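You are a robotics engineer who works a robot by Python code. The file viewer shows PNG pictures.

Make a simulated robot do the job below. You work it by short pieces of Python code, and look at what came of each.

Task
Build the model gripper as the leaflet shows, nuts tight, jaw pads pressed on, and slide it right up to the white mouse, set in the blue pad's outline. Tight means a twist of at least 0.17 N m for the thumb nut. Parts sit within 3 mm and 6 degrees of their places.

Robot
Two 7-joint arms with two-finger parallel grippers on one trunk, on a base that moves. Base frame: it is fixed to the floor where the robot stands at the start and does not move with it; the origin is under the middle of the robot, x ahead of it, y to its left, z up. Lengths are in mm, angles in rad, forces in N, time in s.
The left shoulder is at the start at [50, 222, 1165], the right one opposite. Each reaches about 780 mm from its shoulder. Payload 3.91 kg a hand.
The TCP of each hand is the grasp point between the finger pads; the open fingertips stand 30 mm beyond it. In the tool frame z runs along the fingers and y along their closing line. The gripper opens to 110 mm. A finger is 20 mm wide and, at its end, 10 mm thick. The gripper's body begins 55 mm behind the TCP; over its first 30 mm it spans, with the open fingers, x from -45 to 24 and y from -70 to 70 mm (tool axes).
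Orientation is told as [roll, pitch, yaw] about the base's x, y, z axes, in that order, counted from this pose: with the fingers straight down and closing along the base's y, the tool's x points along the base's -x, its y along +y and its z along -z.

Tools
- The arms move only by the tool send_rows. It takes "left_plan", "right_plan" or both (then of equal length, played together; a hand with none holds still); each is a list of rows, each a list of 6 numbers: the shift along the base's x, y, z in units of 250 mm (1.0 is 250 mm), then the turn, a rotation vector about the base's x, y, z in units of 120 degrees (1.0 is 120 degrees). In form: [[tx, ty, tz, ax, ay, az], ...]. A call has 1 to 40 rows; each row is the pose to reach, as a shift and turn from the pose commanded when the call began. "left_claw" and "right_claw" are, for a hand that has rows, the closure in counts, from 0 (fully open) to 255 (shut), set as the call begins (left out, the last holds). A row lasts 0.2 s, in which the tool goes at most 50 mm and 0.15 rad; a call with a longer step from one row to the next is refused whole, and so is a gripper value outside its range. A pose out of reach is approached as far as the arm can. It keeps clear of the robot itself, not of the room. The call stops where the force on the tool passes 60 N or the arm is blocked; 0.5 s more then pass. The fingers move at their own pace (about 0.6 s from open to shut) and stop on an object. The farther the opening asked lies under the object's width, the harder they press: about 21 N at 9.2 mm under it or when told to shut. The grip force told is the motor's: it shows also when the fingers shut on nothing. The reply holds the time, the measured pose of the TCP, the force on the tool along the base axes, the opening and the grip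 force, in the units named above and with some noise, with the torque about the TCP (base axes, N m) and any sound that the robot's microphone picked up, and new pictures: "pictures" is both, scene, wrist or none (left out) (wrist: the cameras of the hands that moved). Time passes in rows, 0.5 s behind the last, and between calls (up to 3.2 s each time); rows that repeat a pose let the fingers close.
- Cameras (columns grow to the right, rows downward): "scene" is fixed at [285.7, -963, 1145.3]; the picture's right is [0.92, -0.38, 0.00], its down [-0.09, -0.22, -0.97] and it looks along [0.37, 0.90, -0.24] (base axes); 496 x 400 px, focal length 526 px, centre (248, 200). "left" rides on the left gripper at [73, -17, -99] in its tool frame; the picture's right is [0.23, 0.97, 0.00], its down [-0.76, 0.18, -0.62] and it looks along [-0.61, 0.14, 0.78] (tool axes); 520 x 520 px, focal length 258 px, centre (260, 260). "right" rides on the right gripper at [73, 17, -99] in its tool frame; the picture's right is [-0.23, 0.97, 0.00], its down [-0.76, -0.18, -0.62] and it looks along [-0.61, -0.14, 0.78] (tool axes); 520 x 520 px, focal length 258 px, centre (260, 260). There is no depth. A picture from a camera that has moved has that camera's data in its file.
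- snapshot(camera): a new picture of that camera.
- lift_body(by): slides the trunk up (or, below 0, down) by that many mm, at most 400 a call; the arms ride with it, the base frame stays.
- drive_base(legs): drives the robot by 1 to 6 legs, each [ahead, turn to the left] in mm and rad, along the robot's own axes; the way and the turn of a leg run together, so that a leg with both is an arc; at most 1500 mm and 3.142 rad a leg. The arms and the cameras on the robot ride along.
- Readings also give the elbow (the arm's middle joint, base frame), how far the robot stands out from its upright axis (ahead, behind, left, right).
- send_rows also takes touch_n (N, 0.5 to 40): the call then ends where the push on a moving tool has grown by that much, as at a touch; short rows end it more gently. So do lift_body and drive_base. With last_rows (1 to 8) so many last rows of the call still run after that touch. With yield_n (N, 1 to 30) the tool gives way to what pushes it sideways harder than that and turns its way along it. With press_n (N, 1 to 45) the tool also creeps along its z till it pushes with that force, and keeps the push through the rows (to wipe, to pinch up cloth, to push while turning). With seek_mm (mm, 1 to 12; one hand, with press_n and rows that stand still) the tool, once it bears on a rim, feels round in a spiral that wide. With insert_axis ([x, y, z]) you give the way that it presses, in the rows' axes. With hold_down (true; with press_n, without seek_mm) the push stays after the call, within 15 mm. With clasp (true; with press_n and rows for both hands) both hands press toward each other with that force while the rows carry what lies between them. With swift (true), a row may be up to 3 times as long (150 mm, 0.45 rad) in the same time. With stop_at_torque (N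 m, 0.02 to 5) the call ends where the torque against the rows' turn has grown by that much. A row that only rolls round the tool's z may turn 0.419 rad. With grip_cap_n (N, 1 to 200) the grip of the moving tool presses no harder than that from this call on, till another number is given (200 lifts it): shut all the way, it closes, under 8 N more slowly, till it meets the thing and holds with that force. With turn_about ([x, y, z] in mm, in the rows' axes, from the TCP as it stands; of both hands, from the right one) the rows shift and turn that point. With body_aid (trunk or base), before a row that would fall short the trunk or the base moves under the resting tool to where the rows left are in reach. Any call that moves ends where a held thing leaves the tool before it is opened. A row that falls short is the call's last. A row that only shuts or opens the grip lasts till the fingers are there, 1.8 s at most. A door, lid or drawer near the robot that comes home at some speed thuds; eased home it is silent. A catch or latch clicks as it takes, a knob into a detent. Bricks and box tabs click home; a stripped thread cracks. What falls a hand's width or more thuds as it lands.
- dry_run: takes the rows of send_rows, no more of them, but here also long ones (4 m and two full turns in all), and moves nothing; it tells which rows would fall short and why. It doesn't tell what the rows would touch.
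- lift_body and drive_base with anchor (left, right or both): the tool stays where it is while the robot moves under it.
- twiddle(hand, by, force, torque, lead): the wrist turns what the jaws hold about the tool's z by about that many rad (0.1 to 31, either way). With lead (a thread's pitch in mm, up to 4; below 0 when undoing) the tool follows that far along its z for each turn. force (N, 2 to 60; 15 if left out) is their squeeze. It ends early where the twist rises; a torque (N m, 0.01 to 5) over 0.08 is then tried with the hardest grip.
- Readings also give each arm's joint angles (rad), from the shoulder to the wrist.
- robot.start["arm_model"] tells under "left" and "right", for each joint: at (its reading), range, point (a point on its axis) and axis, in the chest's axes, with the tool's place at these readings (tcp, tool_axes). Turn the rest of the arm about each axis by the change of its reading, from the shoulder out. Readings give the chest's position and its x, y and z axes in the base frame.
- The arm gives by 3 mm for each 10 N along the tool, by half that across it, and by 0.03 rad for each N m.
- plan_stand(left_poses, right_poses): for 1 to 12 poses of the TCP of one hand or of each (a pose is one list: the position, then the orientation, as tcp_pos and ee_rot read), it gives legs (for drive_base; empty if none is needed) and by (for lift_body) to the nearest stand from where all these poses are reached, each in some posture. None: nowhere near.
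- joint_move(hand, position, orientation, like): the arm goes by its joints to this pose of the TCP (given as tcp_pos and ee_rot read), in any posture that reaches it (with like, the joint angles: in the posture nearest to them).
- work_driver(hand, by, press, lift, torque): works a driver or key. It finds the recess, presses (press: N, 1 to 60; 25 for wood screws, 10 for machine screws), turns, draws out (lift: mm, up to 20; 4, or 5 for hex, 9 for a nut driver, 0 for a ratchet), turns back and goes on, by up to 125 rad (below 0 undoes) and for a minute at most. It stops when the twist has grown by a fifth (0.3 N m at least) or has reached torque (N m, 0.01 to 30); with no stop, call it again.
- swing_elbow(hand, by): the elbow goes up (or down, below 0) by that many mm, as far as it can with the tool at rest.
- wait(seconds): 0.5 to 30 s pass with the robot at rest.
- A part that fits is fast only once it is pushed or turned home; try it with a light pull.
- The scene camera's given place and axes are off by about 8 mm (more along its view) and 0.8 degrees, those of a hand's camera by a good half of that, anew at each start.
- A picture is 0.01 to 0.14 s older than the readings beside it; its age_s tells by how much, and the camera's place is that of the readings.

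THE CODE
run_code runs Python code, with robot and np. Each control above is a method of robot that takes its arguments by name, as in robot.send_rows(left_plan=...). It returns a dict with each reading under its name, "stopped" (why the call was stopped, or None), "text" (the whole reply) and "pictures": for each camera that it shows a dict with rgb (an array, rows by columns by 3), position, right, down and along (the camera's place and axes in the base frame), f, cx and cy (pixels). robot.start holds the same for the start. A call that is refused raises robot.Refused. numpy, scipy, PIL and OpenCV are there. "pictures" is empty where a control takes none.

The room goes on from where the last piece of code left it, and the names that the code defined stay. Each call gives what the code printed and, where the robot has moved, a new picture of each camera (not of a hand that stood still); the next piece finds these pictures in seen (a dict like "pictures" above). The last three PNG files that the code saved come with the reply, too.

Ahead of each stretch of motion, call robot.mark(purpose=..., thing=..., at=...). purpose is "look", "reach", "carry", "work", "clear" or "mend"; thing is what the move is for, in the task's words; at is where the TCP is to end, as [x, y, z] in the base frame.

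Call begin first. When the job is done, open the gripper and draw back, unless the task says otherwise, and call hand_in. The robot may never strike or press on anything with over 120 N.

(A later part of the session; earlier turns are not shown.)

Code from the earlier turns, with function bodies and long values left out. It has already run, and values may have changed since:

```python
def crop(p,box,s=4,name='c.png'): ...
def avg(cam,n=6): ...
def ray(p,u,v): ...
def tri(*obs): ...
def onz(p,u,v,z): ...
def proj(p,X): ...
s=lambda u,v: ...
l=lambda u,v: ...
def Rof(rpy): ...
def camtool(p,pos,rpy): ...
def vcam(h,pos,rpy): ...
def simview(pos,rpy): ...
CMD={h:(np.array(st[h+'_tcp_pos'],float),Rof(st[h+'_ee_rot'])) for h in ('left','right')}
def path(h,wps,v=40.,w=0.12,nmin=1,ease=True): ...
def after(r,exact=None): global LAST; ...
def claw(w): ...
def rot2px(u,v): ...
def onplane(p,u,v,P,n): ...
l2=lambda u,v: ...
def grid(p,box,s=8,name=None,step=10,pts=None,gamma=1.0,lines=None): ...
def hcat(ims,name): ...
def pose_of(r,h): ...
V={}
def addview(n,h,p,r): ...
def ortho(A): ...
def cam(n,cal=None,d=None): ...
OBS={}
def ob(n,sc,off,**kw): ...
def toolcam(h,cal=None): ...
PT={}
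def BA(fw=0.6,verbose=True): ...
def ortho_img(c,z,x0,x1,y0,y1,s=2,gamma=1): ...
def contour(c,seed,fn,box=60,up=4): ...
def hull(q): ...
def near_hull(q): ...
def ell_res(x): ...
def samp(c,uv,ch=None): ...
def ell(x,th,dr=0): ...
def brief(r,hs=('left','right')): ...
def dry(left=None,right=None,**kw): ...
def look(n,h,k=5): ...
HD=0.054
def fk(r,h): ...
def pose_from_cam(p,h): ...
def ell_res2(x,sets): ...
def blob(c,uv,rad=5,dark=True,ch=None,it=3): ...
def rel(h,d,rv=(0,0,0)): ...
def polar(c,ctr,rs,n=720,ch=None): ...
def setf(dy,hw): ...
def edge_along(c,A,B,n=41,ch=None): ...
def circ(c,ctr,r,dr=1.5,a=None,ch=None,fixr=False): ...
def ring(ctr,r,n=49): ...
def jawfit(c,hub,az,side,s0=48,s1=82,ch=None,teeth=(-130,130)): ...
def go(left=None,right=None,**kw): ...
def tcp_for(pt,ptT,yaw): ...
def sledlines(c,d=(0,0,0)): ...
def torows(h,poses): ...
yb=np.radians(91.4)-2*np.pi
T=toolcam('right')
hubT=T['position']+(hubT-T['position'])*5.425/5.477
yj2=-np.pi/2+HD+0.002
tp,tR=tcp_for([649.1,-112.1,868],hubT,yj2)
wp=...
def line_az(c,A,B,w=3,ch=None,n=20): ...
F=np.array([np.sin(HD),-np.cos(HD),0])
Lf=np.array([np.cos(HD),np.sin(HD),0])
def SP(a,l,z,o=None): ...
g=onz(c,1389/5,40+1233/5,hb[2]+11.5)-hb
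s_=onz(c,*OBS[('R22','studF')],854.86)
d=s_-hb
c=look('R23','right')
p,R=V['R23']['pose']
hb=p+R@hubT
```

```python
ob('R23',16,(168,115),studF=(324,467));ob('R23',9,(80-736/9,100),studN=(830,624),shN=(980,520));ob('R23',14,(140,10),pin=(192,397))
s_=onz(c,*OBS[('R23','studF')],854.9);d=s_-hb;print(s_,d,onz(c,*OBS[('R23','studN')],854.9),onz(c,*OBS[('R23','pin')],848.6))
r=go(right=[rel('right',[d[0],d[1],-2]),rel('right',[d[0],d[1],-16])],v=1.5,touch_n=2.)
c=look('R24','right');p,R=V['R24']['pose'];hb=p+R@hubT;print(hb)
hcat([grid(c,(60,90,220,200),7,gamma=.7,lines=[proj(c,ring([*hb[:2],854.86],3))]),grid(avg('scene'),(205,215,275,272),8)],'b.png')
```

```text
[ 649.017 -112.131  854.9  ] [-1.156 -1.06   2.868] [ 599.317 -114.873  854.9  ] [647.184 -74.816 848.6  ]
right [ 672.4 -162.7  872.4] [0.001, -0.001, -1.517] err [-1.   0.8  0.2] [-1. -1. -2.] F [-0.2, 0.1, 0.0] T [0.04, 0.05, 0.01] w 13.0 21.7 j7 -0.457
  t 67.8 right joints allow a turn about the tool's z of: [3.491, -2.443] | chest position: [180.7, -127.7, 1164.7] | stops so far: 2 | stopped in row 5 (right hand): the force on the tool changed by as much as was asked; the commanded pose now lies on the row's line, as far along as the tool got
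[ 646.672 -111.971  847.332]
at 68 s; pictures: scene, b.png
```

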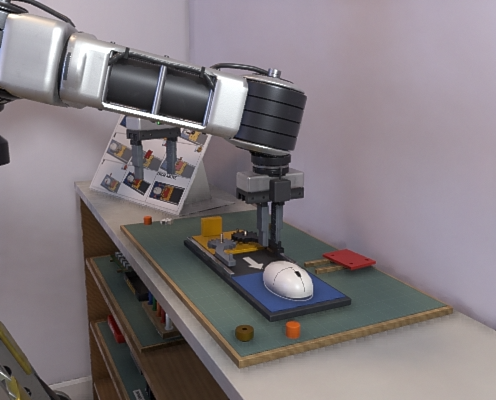

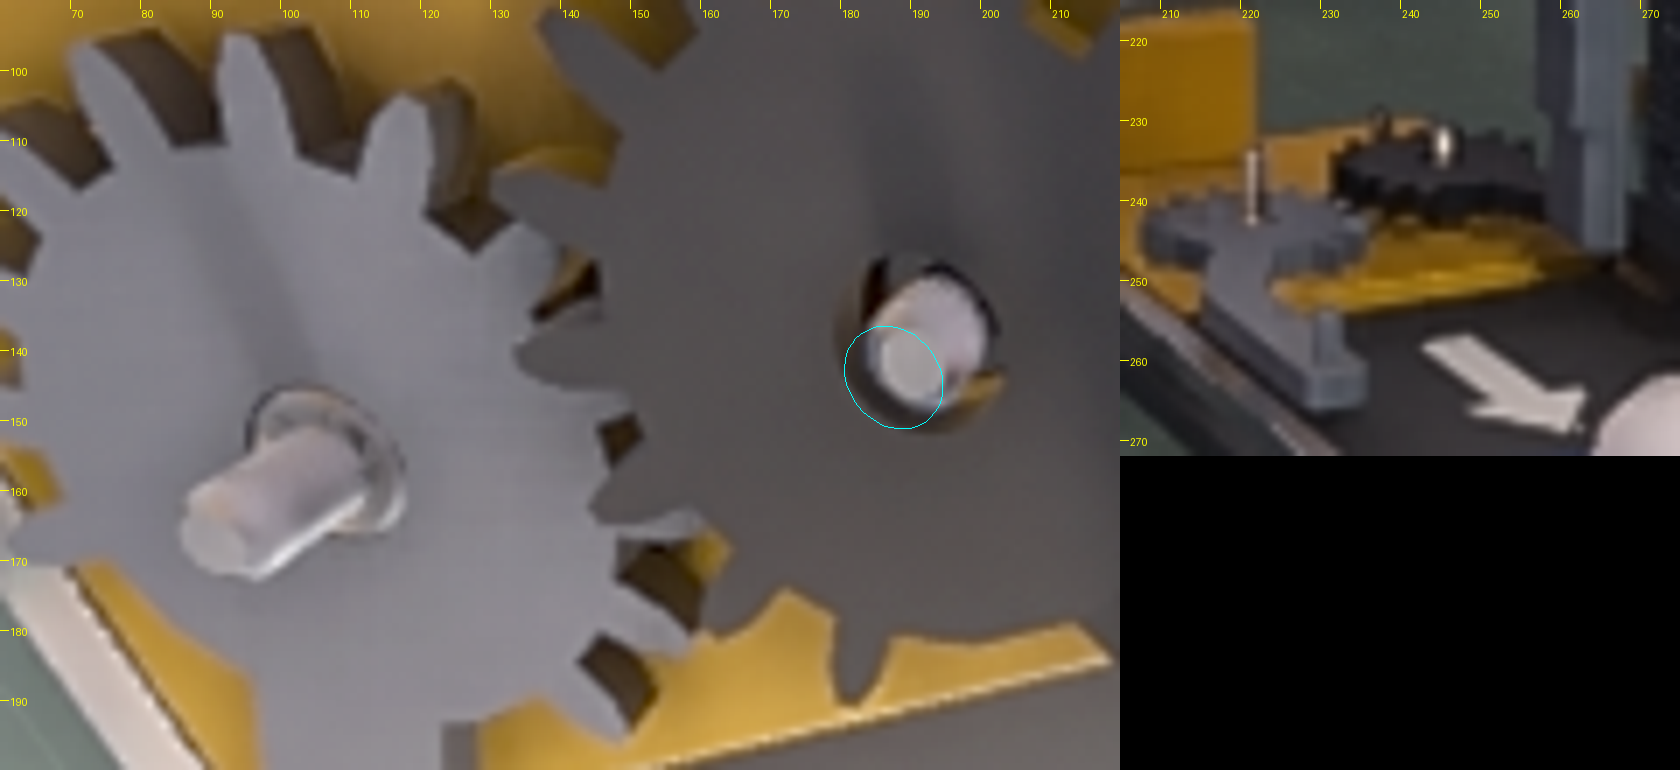

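```python
ob('R24',7,(60,90),studF=(912,362),studN=(215,542))
s_=onz(c,*OBS[('R24','studF')],854.9);d=s_-hb;print(s_,d,onz(c,*OBS[('R24','studN')],854.9))
r=go(right=[rel('right',[d[0],d[1],0])],nmin=6,ease=False,hold=5,press_n=1.5)
c=look('R25','right');p,R=V['R25']['pose'];hb=p+R@hubT;print(hb)
hcat([grid(c,(60,90,220,200),7,gamma=.7,lines=[proj(c,ring([*hb[:2],854.86],3))]),grid(avg('scene'),(205,215,275,272),8)],'b.png')
```

```text
[ 648.106 -111.244  854.9  ] [1.434 0.727 7.568] [ 599.705 -113.918  854.9  ]
right [ 674.5 -163.8  871.1] [0.001, -0.001, -1.517] err [0. 0. 0.] [0. 0. 0.] F [-0.2, 0.5, 0.1] T [0.01, -0.01, 0.04] w 13.0 21.1 j7 -0.464
  t 70.2 left_mean force: [-0.38, 0.19, -0.01] | right_mean force: [0.04, 1.06, -0.04] | right joints allow a turn about the tool's z of: [3.491, -2.443] | chest position: [180.8, -127.7, 1164.7] | stops so far: 2
[ 648.772 -113.071  846.032]
at 70 s; pictures: scene, b.png
```

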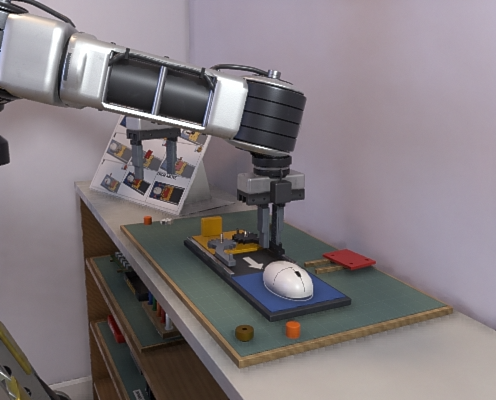

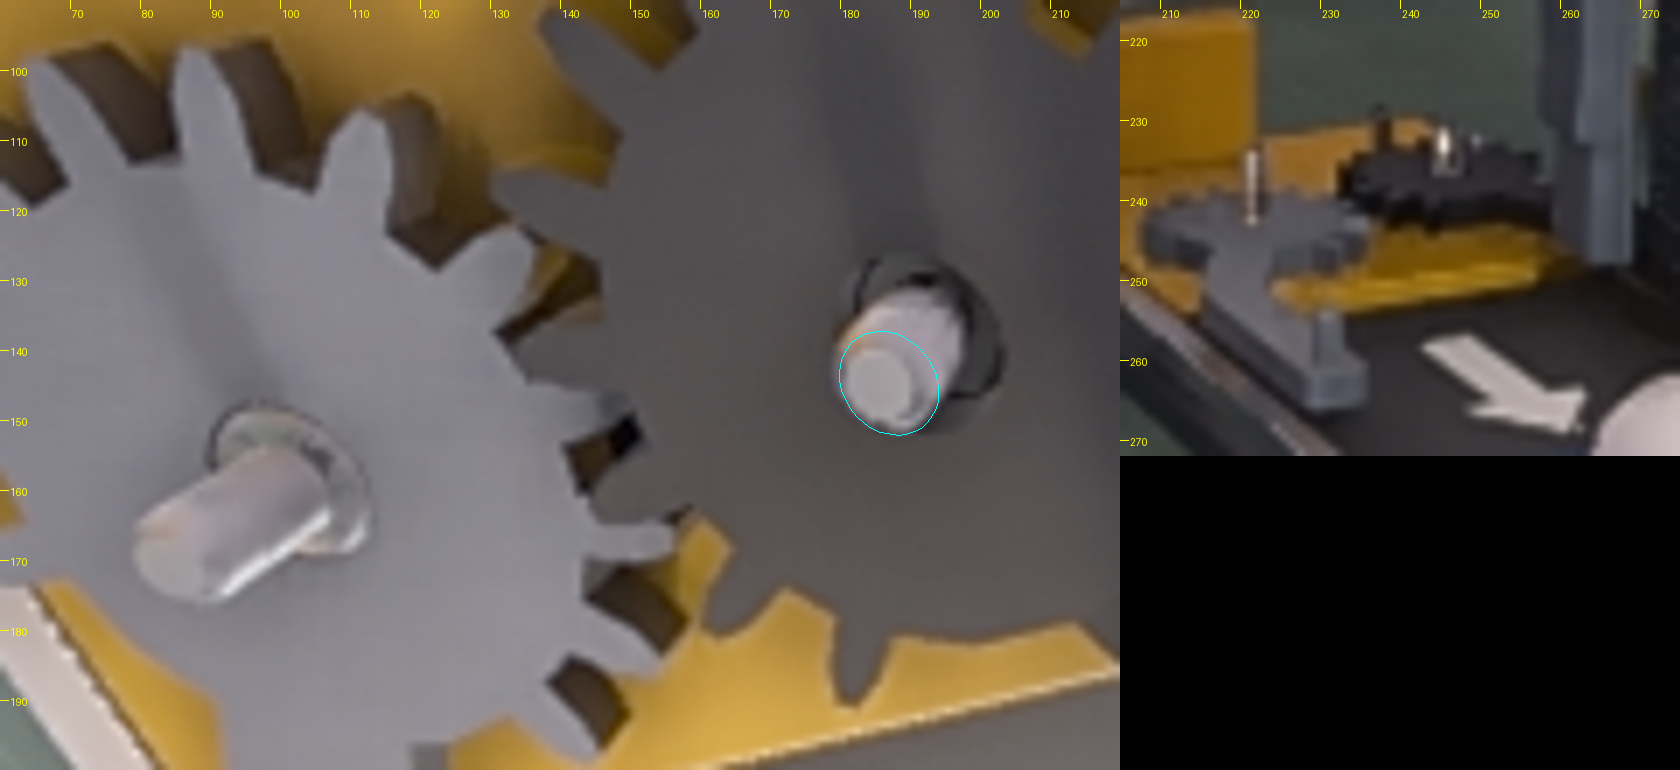

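```python
r=go(right=[rel('right',[-.2,0,-11])],v=1.5,touch_n=2.5)
c=look('R26','right');p,R=V['R26']['pose'];hb=p+R@hubT;print(hb)
hcat([grid(c,(60,90,220,200),7,gamma=.7,lines=[proj(c,ring([*hb[:2],854.86],3))]),grid(avg('scene'),(205,215,275,272),8)],'b.png')
```

```text
right [ 674.5 -164.3  864.9] [0.001, 0.001, -1.517] err [ 0.1 -0.5 -0. ] [2. 0. 0.] F [-0.2, 0.3, 0.8] T [0.03, 0.02, -0.02] w 13.0 20.7 j7 -0.466
  t 72.0 right joints allow a turn about the tool's z of: [3.491, -2.443] | chest position: [180.7, -127.6, 1164.7] | stops so far: 2 | stopped in row 6 (right hand): the force on the tool changed by as much as was asked; the commanded pose now lies on the row's line, as far along as the tool got
[ 648.77  -113.521  839.936]
at 72 s; pictures: scene, right, b.png
```

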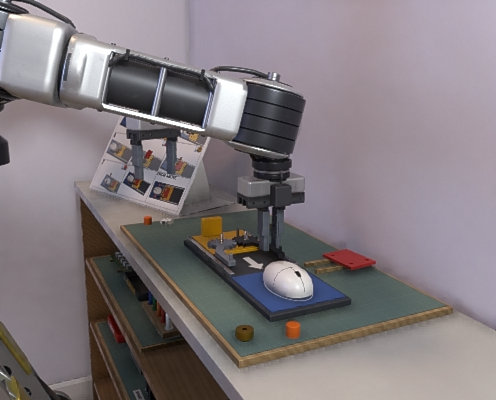

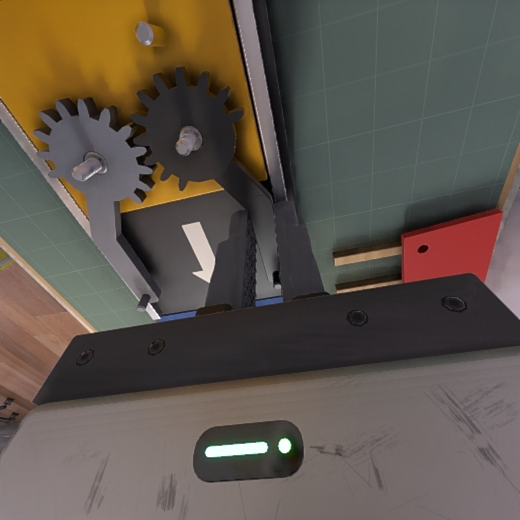

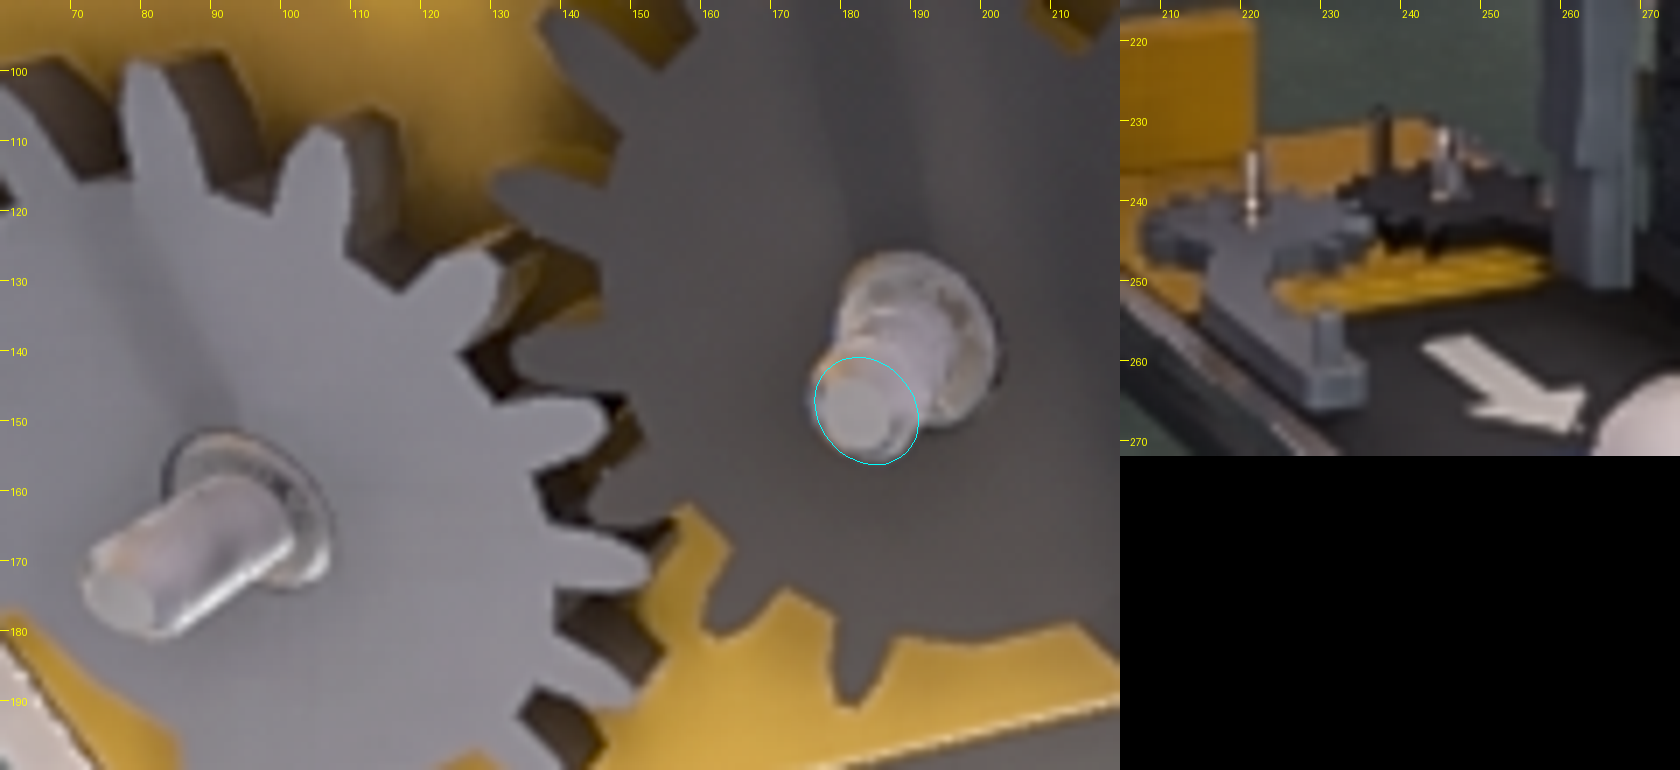

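```python
ob('R26',7,(60,90),studF=(856,415),studN=(119,602),shN=(252,510),shF=(918,339))
robot.mark(purpose='clear',thing='black jaw',at=[682,-168,925])
r=go(right=[rel('right',[0,0,0])],rw=30)
r=go(right=[rel('right',[0,0,30]),([682,-168,925],[0,0,yj2+.1])],v=30)
c=look('R27','right')
yc=np.radians(9.3)
robot.mark(purpose='reach',thing='cover',at=[797,-232,900])
r=go(right=[([790,-228,915],[0,0,yc-.1]),([797.4,-231.9,900],[0,0,yc])],w=.145,rw=96) if False else None
wp=[([755,-210,925],[0,0,yc-.15]),([797.4,-231.9,900],[0,0,yc])]
r=go(right=wp,w=.145,rw=96)
c2=look('R28','right')
ypn=np.radians(113.8)
robot.mark(purpose='reach',thing='pinion',at=[560.6,137.3,843.5])
r=go(left=[([560.6,137.3,872],[0,0,ypn])],lw=44,v=30)
c3=look('L29','left')
ortho_img(c,839,555,700,-225,-60,7,gamma=.7).save('a.png')
ortho_img(c2,823.5,750,850,-290,-175,9).save('b.png')
grid(c3,(180,130,340,270),7,'c.png',pts=proj(c3,[PT['pinion'],PT['padL']]))
```

```text
right [ 674.5 -164.4  864.8] [0.001, -0.001, -1.519] err [ 0.1 -0.6 -0.1] [-0.  0. -2.] F [-0.3, -0.3, -0.4] T [-0.01, 0.01, -0.02] w 30.0 0.1 j7 -0.466
  t 72.7 left_mean force: [-0.24, 0.18, 0.51] | right_mean force: [-0.25, 0.42, 0.16] | right joints allow a turn about the tool's z of: [3.491, -2.443] | chest position: [180.7, -127.7, 1164.7] | stops so far: 2
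right [ 682.  -167.7  923.7] [-0.001, -0.007, -1.413] err [ 0.   0.3 -1.3] [-7. -0.  2.] F [-0.3, -0.2, -0.3] T [0.02, 0.03, -0.04] w 30.0 0.0 j7 -0.578
  t 73.9 right joints allow a turn about the tool's z of: [3.665, -2.443] | chest position: [180.8, -127.6, 1164.7] | stops so far: 2
right [ 799.1 -230.2  900. ] [-0.005, 0.002, 0.164] err [1.7 1.7 0. ] [-5.  1.  2.] F [0.0, 0.1, 0.4] T [-0.03, 0.0, -0.03] w 96.6 0.2 j7 -2.679
  t 76.9 right joints allow a turn about the tool's z of: [5.76, -0.175] | chest position: [180.8, -127.7, 1164.7] | stops so far: 2
left [560.1 140.1 872.5] [-0.004, 0.001, 1.991] err [-0.5  2.8  0.5] [ 1. -4.  5.] F [-0.7, 0.2, 0.3] T [0.0, -0.02, 0.0] w 45.5 0.1 j7 -0.271
  t 78.2 left joints allow a turn about the tool's z of: [2.618, -3.316] | chest position: [180.7, -127.6, 1164.7] | stops so far: 2
at 78 s; pictures: scene, right, left, a.png, b.png, c.png
```

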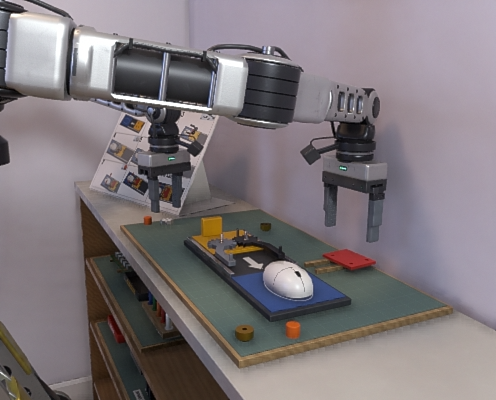

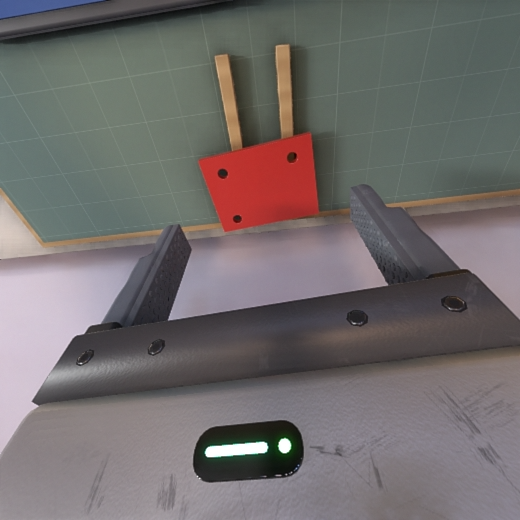

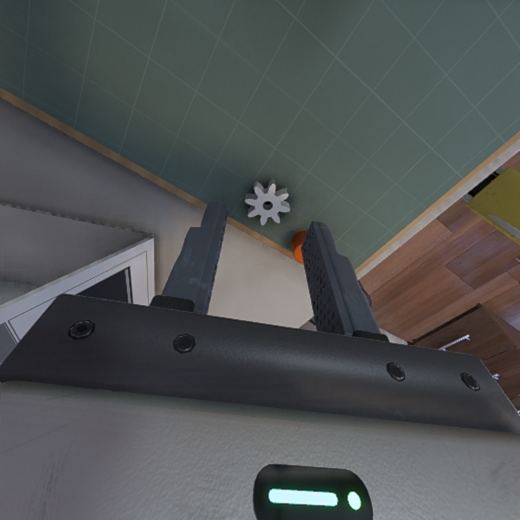

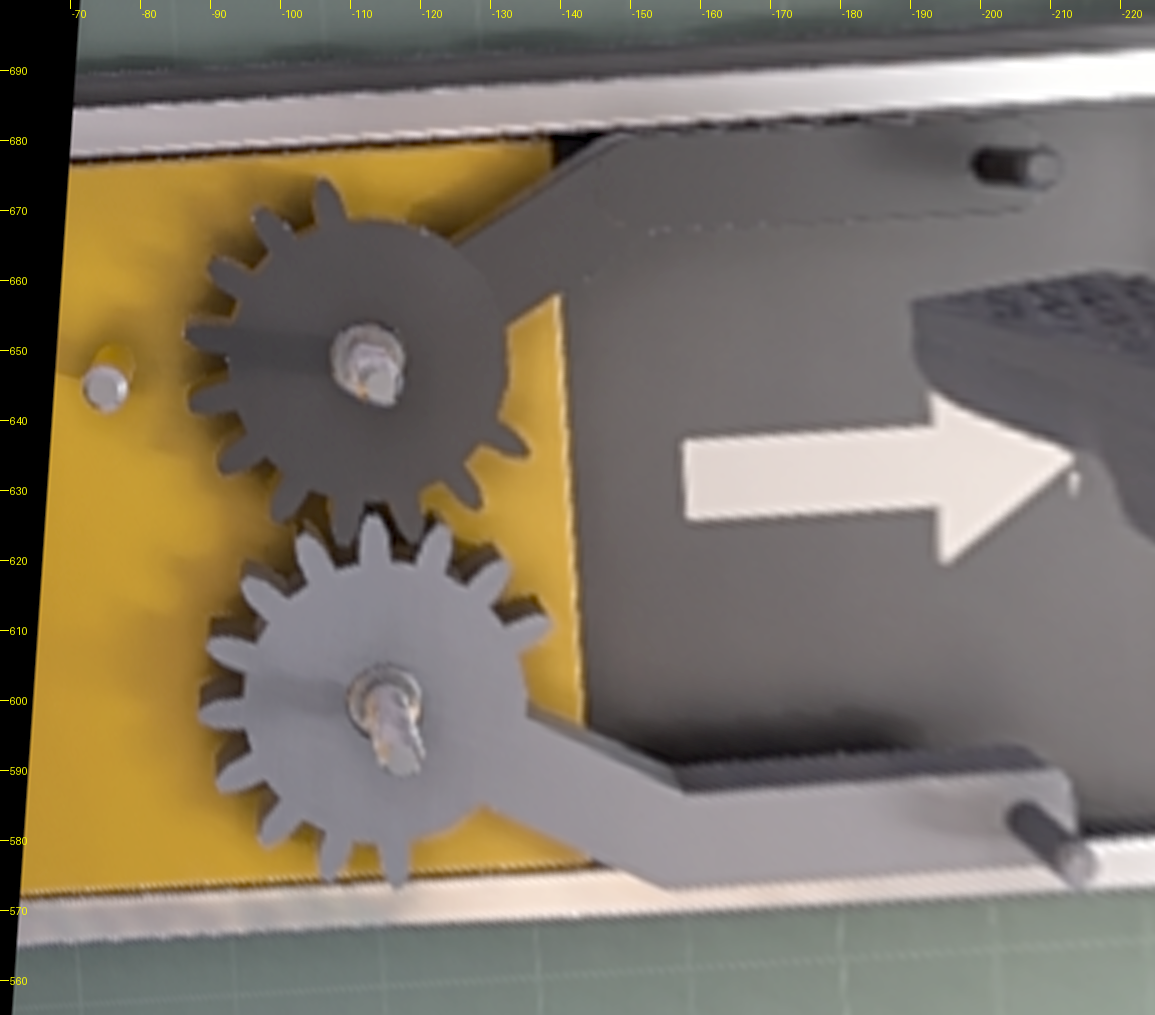

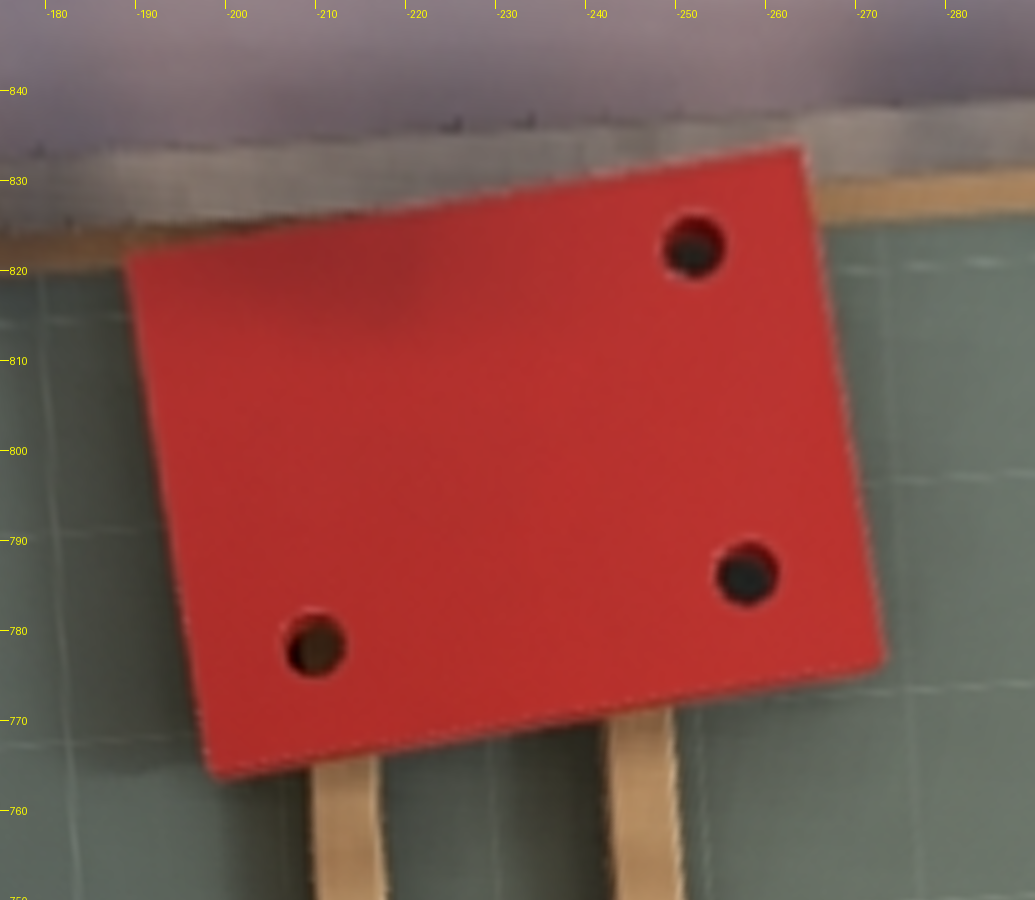

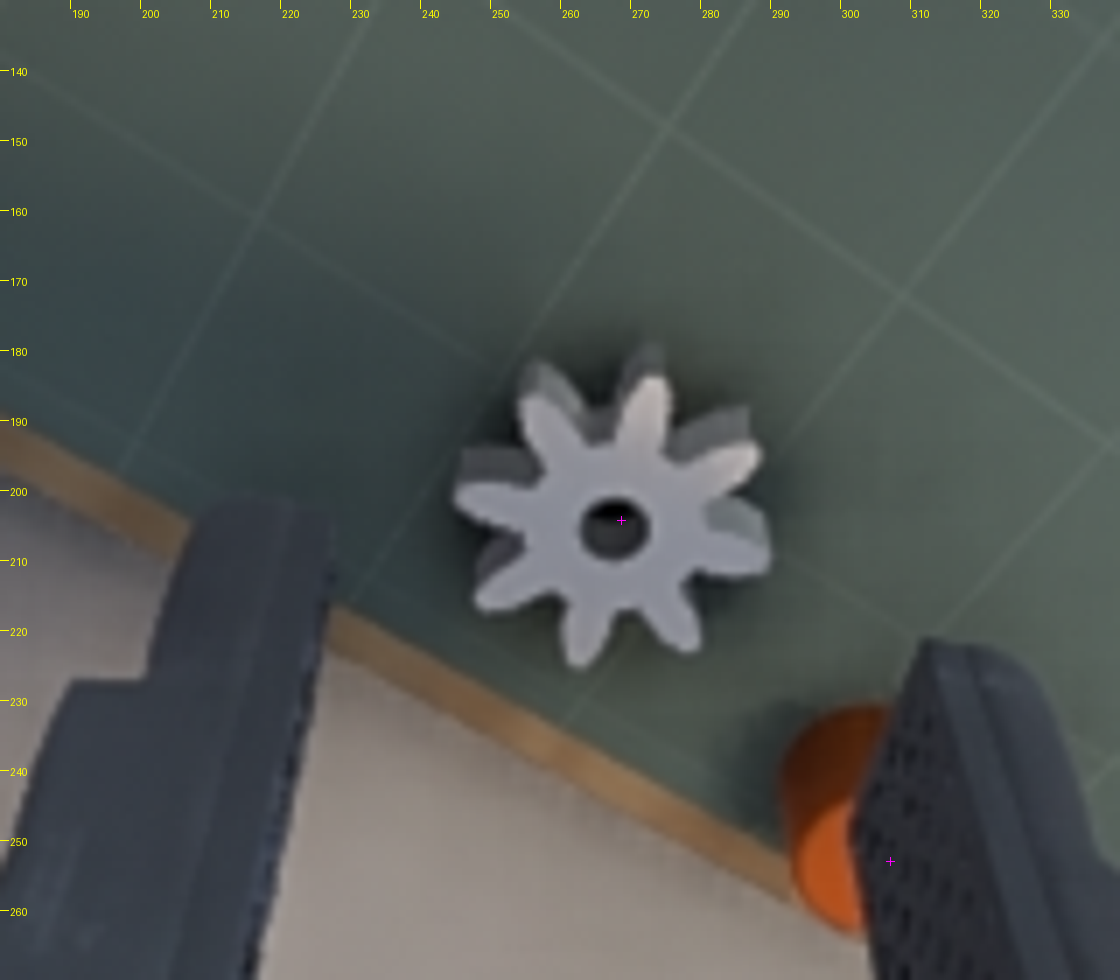

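```python
c=cam('L29');p,R=V['L29']['pose'];pc,r_,e=circ(c,[*PT['pinion'][:2],818.9],3.4);print(pc,r_,e,pc-p);OBS[('L29','pinion')]=tuple(proj(c,pc))
d=pc-p;err=p-CMD['left'][0]
r=go(left=[rel('left',[d[0]+.4*err[0],d[1]+.4*err[1],-14],[0,0,-.003]),rel('left',[d[0]+.4*err[0],d[1]+.4*err[1],-29],[0,0,-.003])],v=5,touch_n=2.5,lw=40)
c=look('L30','left');p,R=V['L30']['pose'];pc,r_,e=circ(c,pc,3.4);print(pc,r_,e,R.T@(pc-p));OBS[('L30','pinion')]=tuple(proj(c,pc))
grid(c,(180,150,340,290),7,'c.png')
```

```text
[560.505 138.328 818.9  ] 3.0936070458489735 0.038902865654857566 [  0.405  -1.772 -53.6  ]
left [558.7 137.7 843.1] [-0.001, 0.001, 1.981] err [-2.1  1.1  0.1] [-1. -1. -2.] F [0.0, -0.2, 0.1] T [-0.01, -0.03, 0.04] w 40.4 0.0 j7 -0.274
  t 79.9 left joints allow a turn about the tool's z of: [2.793, -3.316] | chest position: [180.7, -127.7, 1164.7] | stops so far: 2
[559.569 138.899 818.9  ] 3.147449876834425 0.03175586801830277 [-0.777 -1.251 24.2  ]
at 80 s; pictures: scene, left, c.png
```

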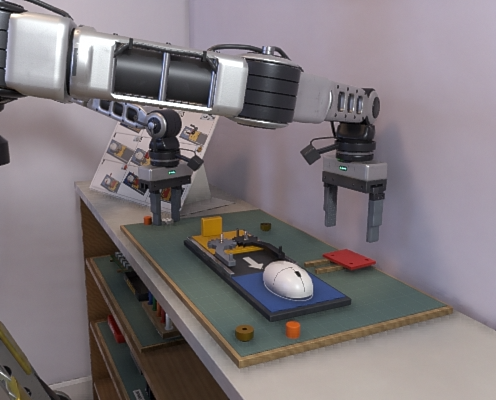

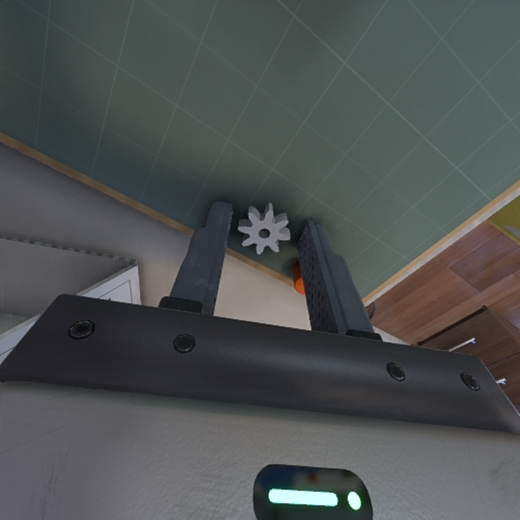

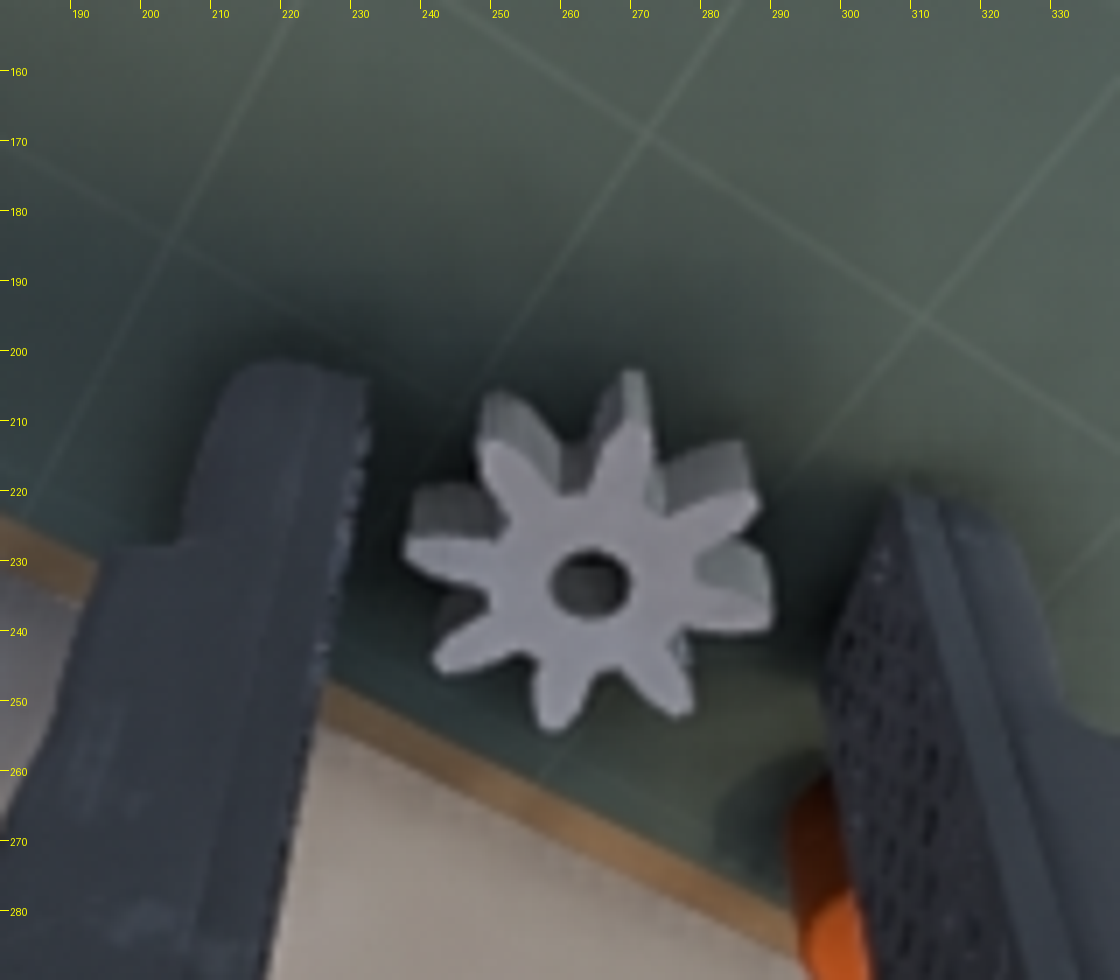

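```python
r=go(left=[rel('left',[.8,.4,0])],lw=0,grip_cap_n=16,hold=4)
c=look('L31','left');p,R=V['L31']['pose'];pc,r_,e=circ(c,[p[0],p[1],818.9],3.2);pinT=R.T@(pc-p);print(pc,r_,e,pinT)
yq=np.pi/2+HD
tp,tR=tcp_for([647.1,-75.6,861],pinT,yq);print(tp)
robot.mark(purpose='carry',thing='pinion',at=[float(tp[0]),float(tp[1]),863.])
r=go(left=[([561,134,880],[0,0,ypn]),([590,60,922],[0,0,ypn-.12]),(tp+[-4,16,33],tR),(tp+[0,0,14],tR),(tp,tR)],v=30,hold=1)
c=look('L32','left');p,R=V['L32']['pose'];pc,r_,e=circ(c,p+R@pinT,3.2);print(pc,r_,e,R.T@(pc-p))
grid(c,(190,90,400,290),7,'a.png',step=20,gamma=.8,lines=sledlines(c)+[proj(c,ring(p+R@pinT,3.2))])
grid(avg('scene'),(200,195,280,262),14,'b.png')
```

```text
left [561.3 137.9 843.6] [-0.001, 0.003, 1.983] err [-0.3  0.9  0.6] [-2. -2. -0.] F [-0.7, 0.3, -0.3] T [-0.01, 0.01, 0.0] w 28.3 14.5 j7 -0.278
  t 81.5 left_mean force: [0.12, 0.0, 0.04] | right_mean force: [0.09, 0.3, -0.09] | left joints allow a turn about the tool's z of: [2.618, -3.316] | chest position: [180.8, -127.7, 1164.7] | stops so far: 2
[560.421 139.304 818.9  ] 3.1813675242080115 0.02812383268851848 [-1.713  0.268 24.695]
[647.46  -77.296 885.695]
left [646.7 -75.6 885.4] [-0.003, -0.002, 1.625] err [-0.8  1.7 -0.3] [ 2. -3.  0.] F [0.3, 0.4, -0.3] T [0.0, 0.02, -0.01] w 28.3 14.9 j7 -0.469
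  t 84.4 left joints allow a turn about the tool's z of: [2.443, -3.491] | chest position: [180.7, -127.6, 1164.7] | stops so far: 2
[646.373 -73.848 860.708] 3.2564035991119766 0.06685329032332299 [-1.717  0.305 24.695]
at 84 s; pictures: scene, left, a.png, b.png
```

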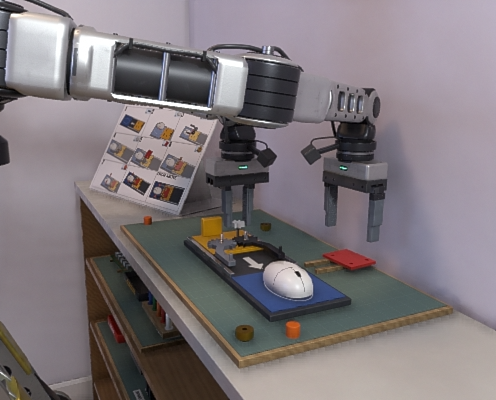

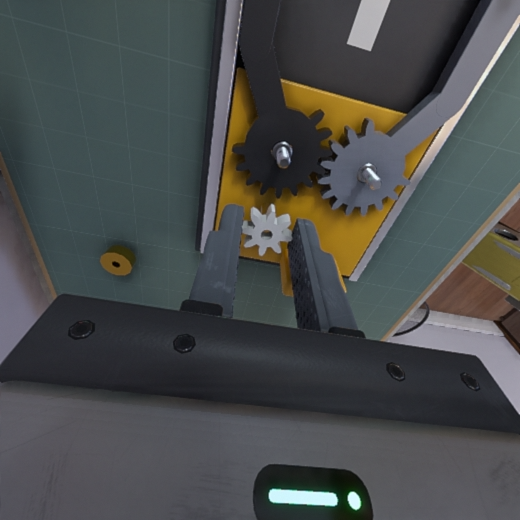

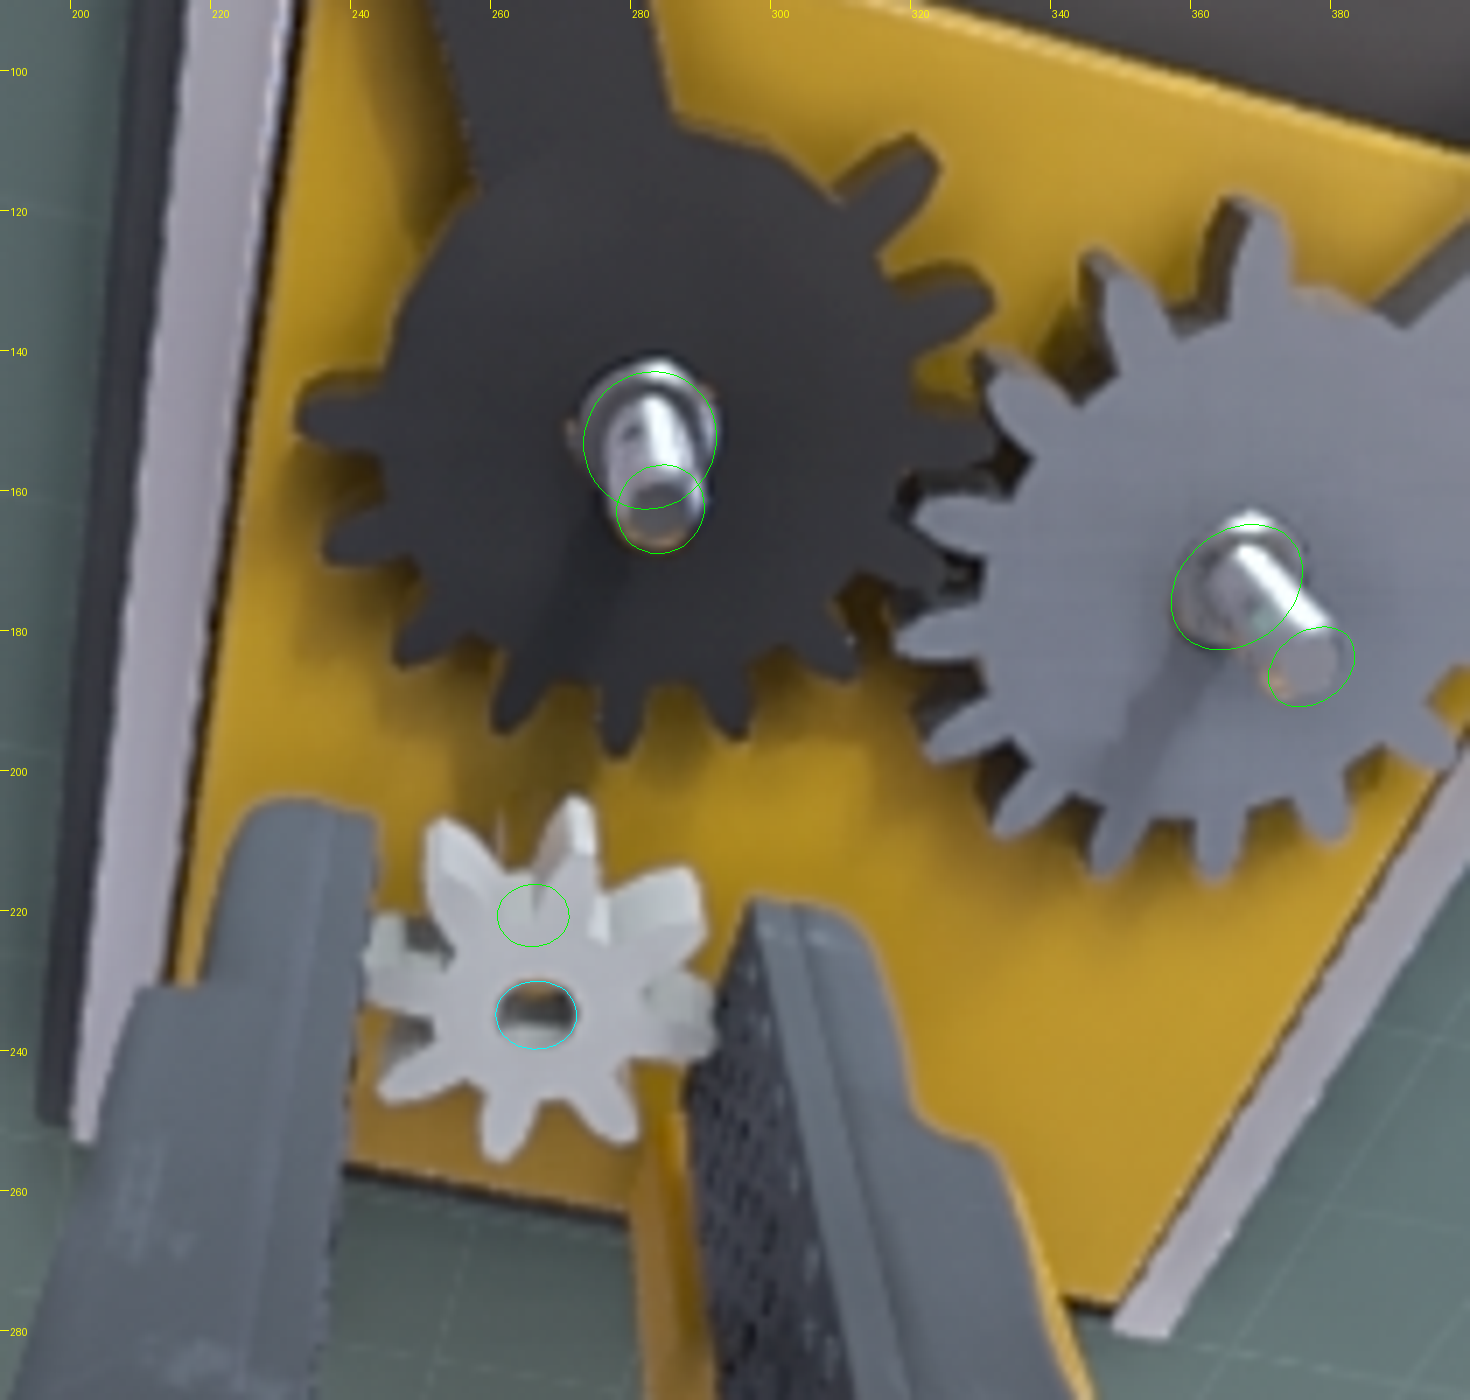

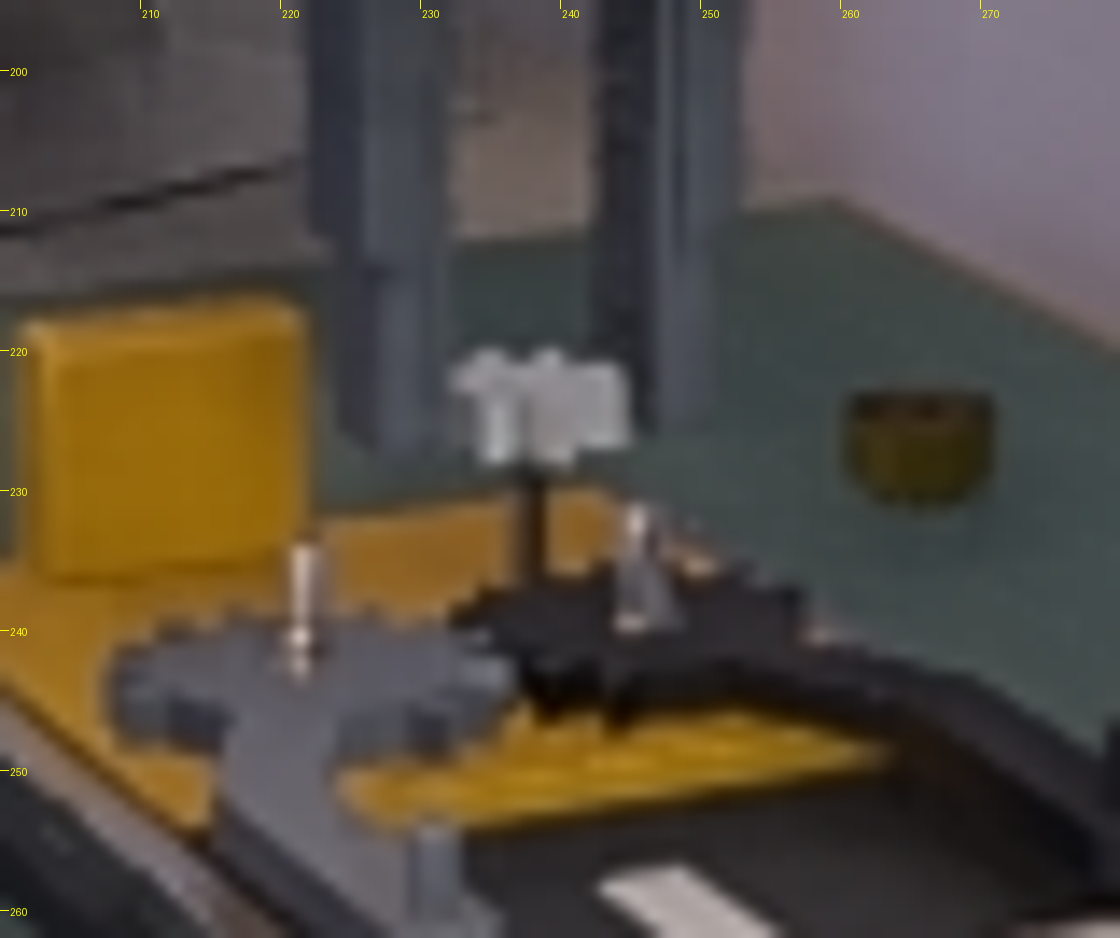

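```python
ob('L32',7,(190,90),studF=(657,510),studN=(1308,667));OBS[('L32','nutF')]=tuple(blob(c,proj(c,PT['nutF']),7))
T=toolcam('left');pinT=T['position']+(pinT-T['position'])*0.99;print(pinT)
r=go(left=[rel('left',[.5,-1.5,-2]),rel('left',[.5,-1.5,-25])],v=1.5,touch_n=2.)
c=look('L33','left');p,R=V['L33']['pose'];print(p+R@pinT)
grid(c,(190,110,400,290),7,'a.png',step=20,gamma=.8,lines=sledlines(c)+[proj(c,ring(p+R@pinT,3.2))])
grid(avg('scene'),(200,205,280,262),12,'b.png')
```

```text
[-0.956  0.064 23.49 ]
left [646.6 -78.2 881.7] [-0.003, -0.002, 1.625] err [-1.4  0.6 -0. ] [ 2. -3.  0.] F [-0.5, -0.1, 0.4] T [0.03, 0.0, -0.03] w 28.3 15.2 j7 -0.473
  t 86.3 left joints allow a turn about the tool's z of: [2.443, -3.491] | chest position: [180.7, -127.7, 1164.7] | stops so far: 2 | stopped in row 7 (left hand): the force on the tool changed by as much as was asked; the commanded pose now lies on the row's line, as far along as the tool got
[646.552 -77.198 858.212]
at 86 s; pictures: scene, left, a.png, b.png
```

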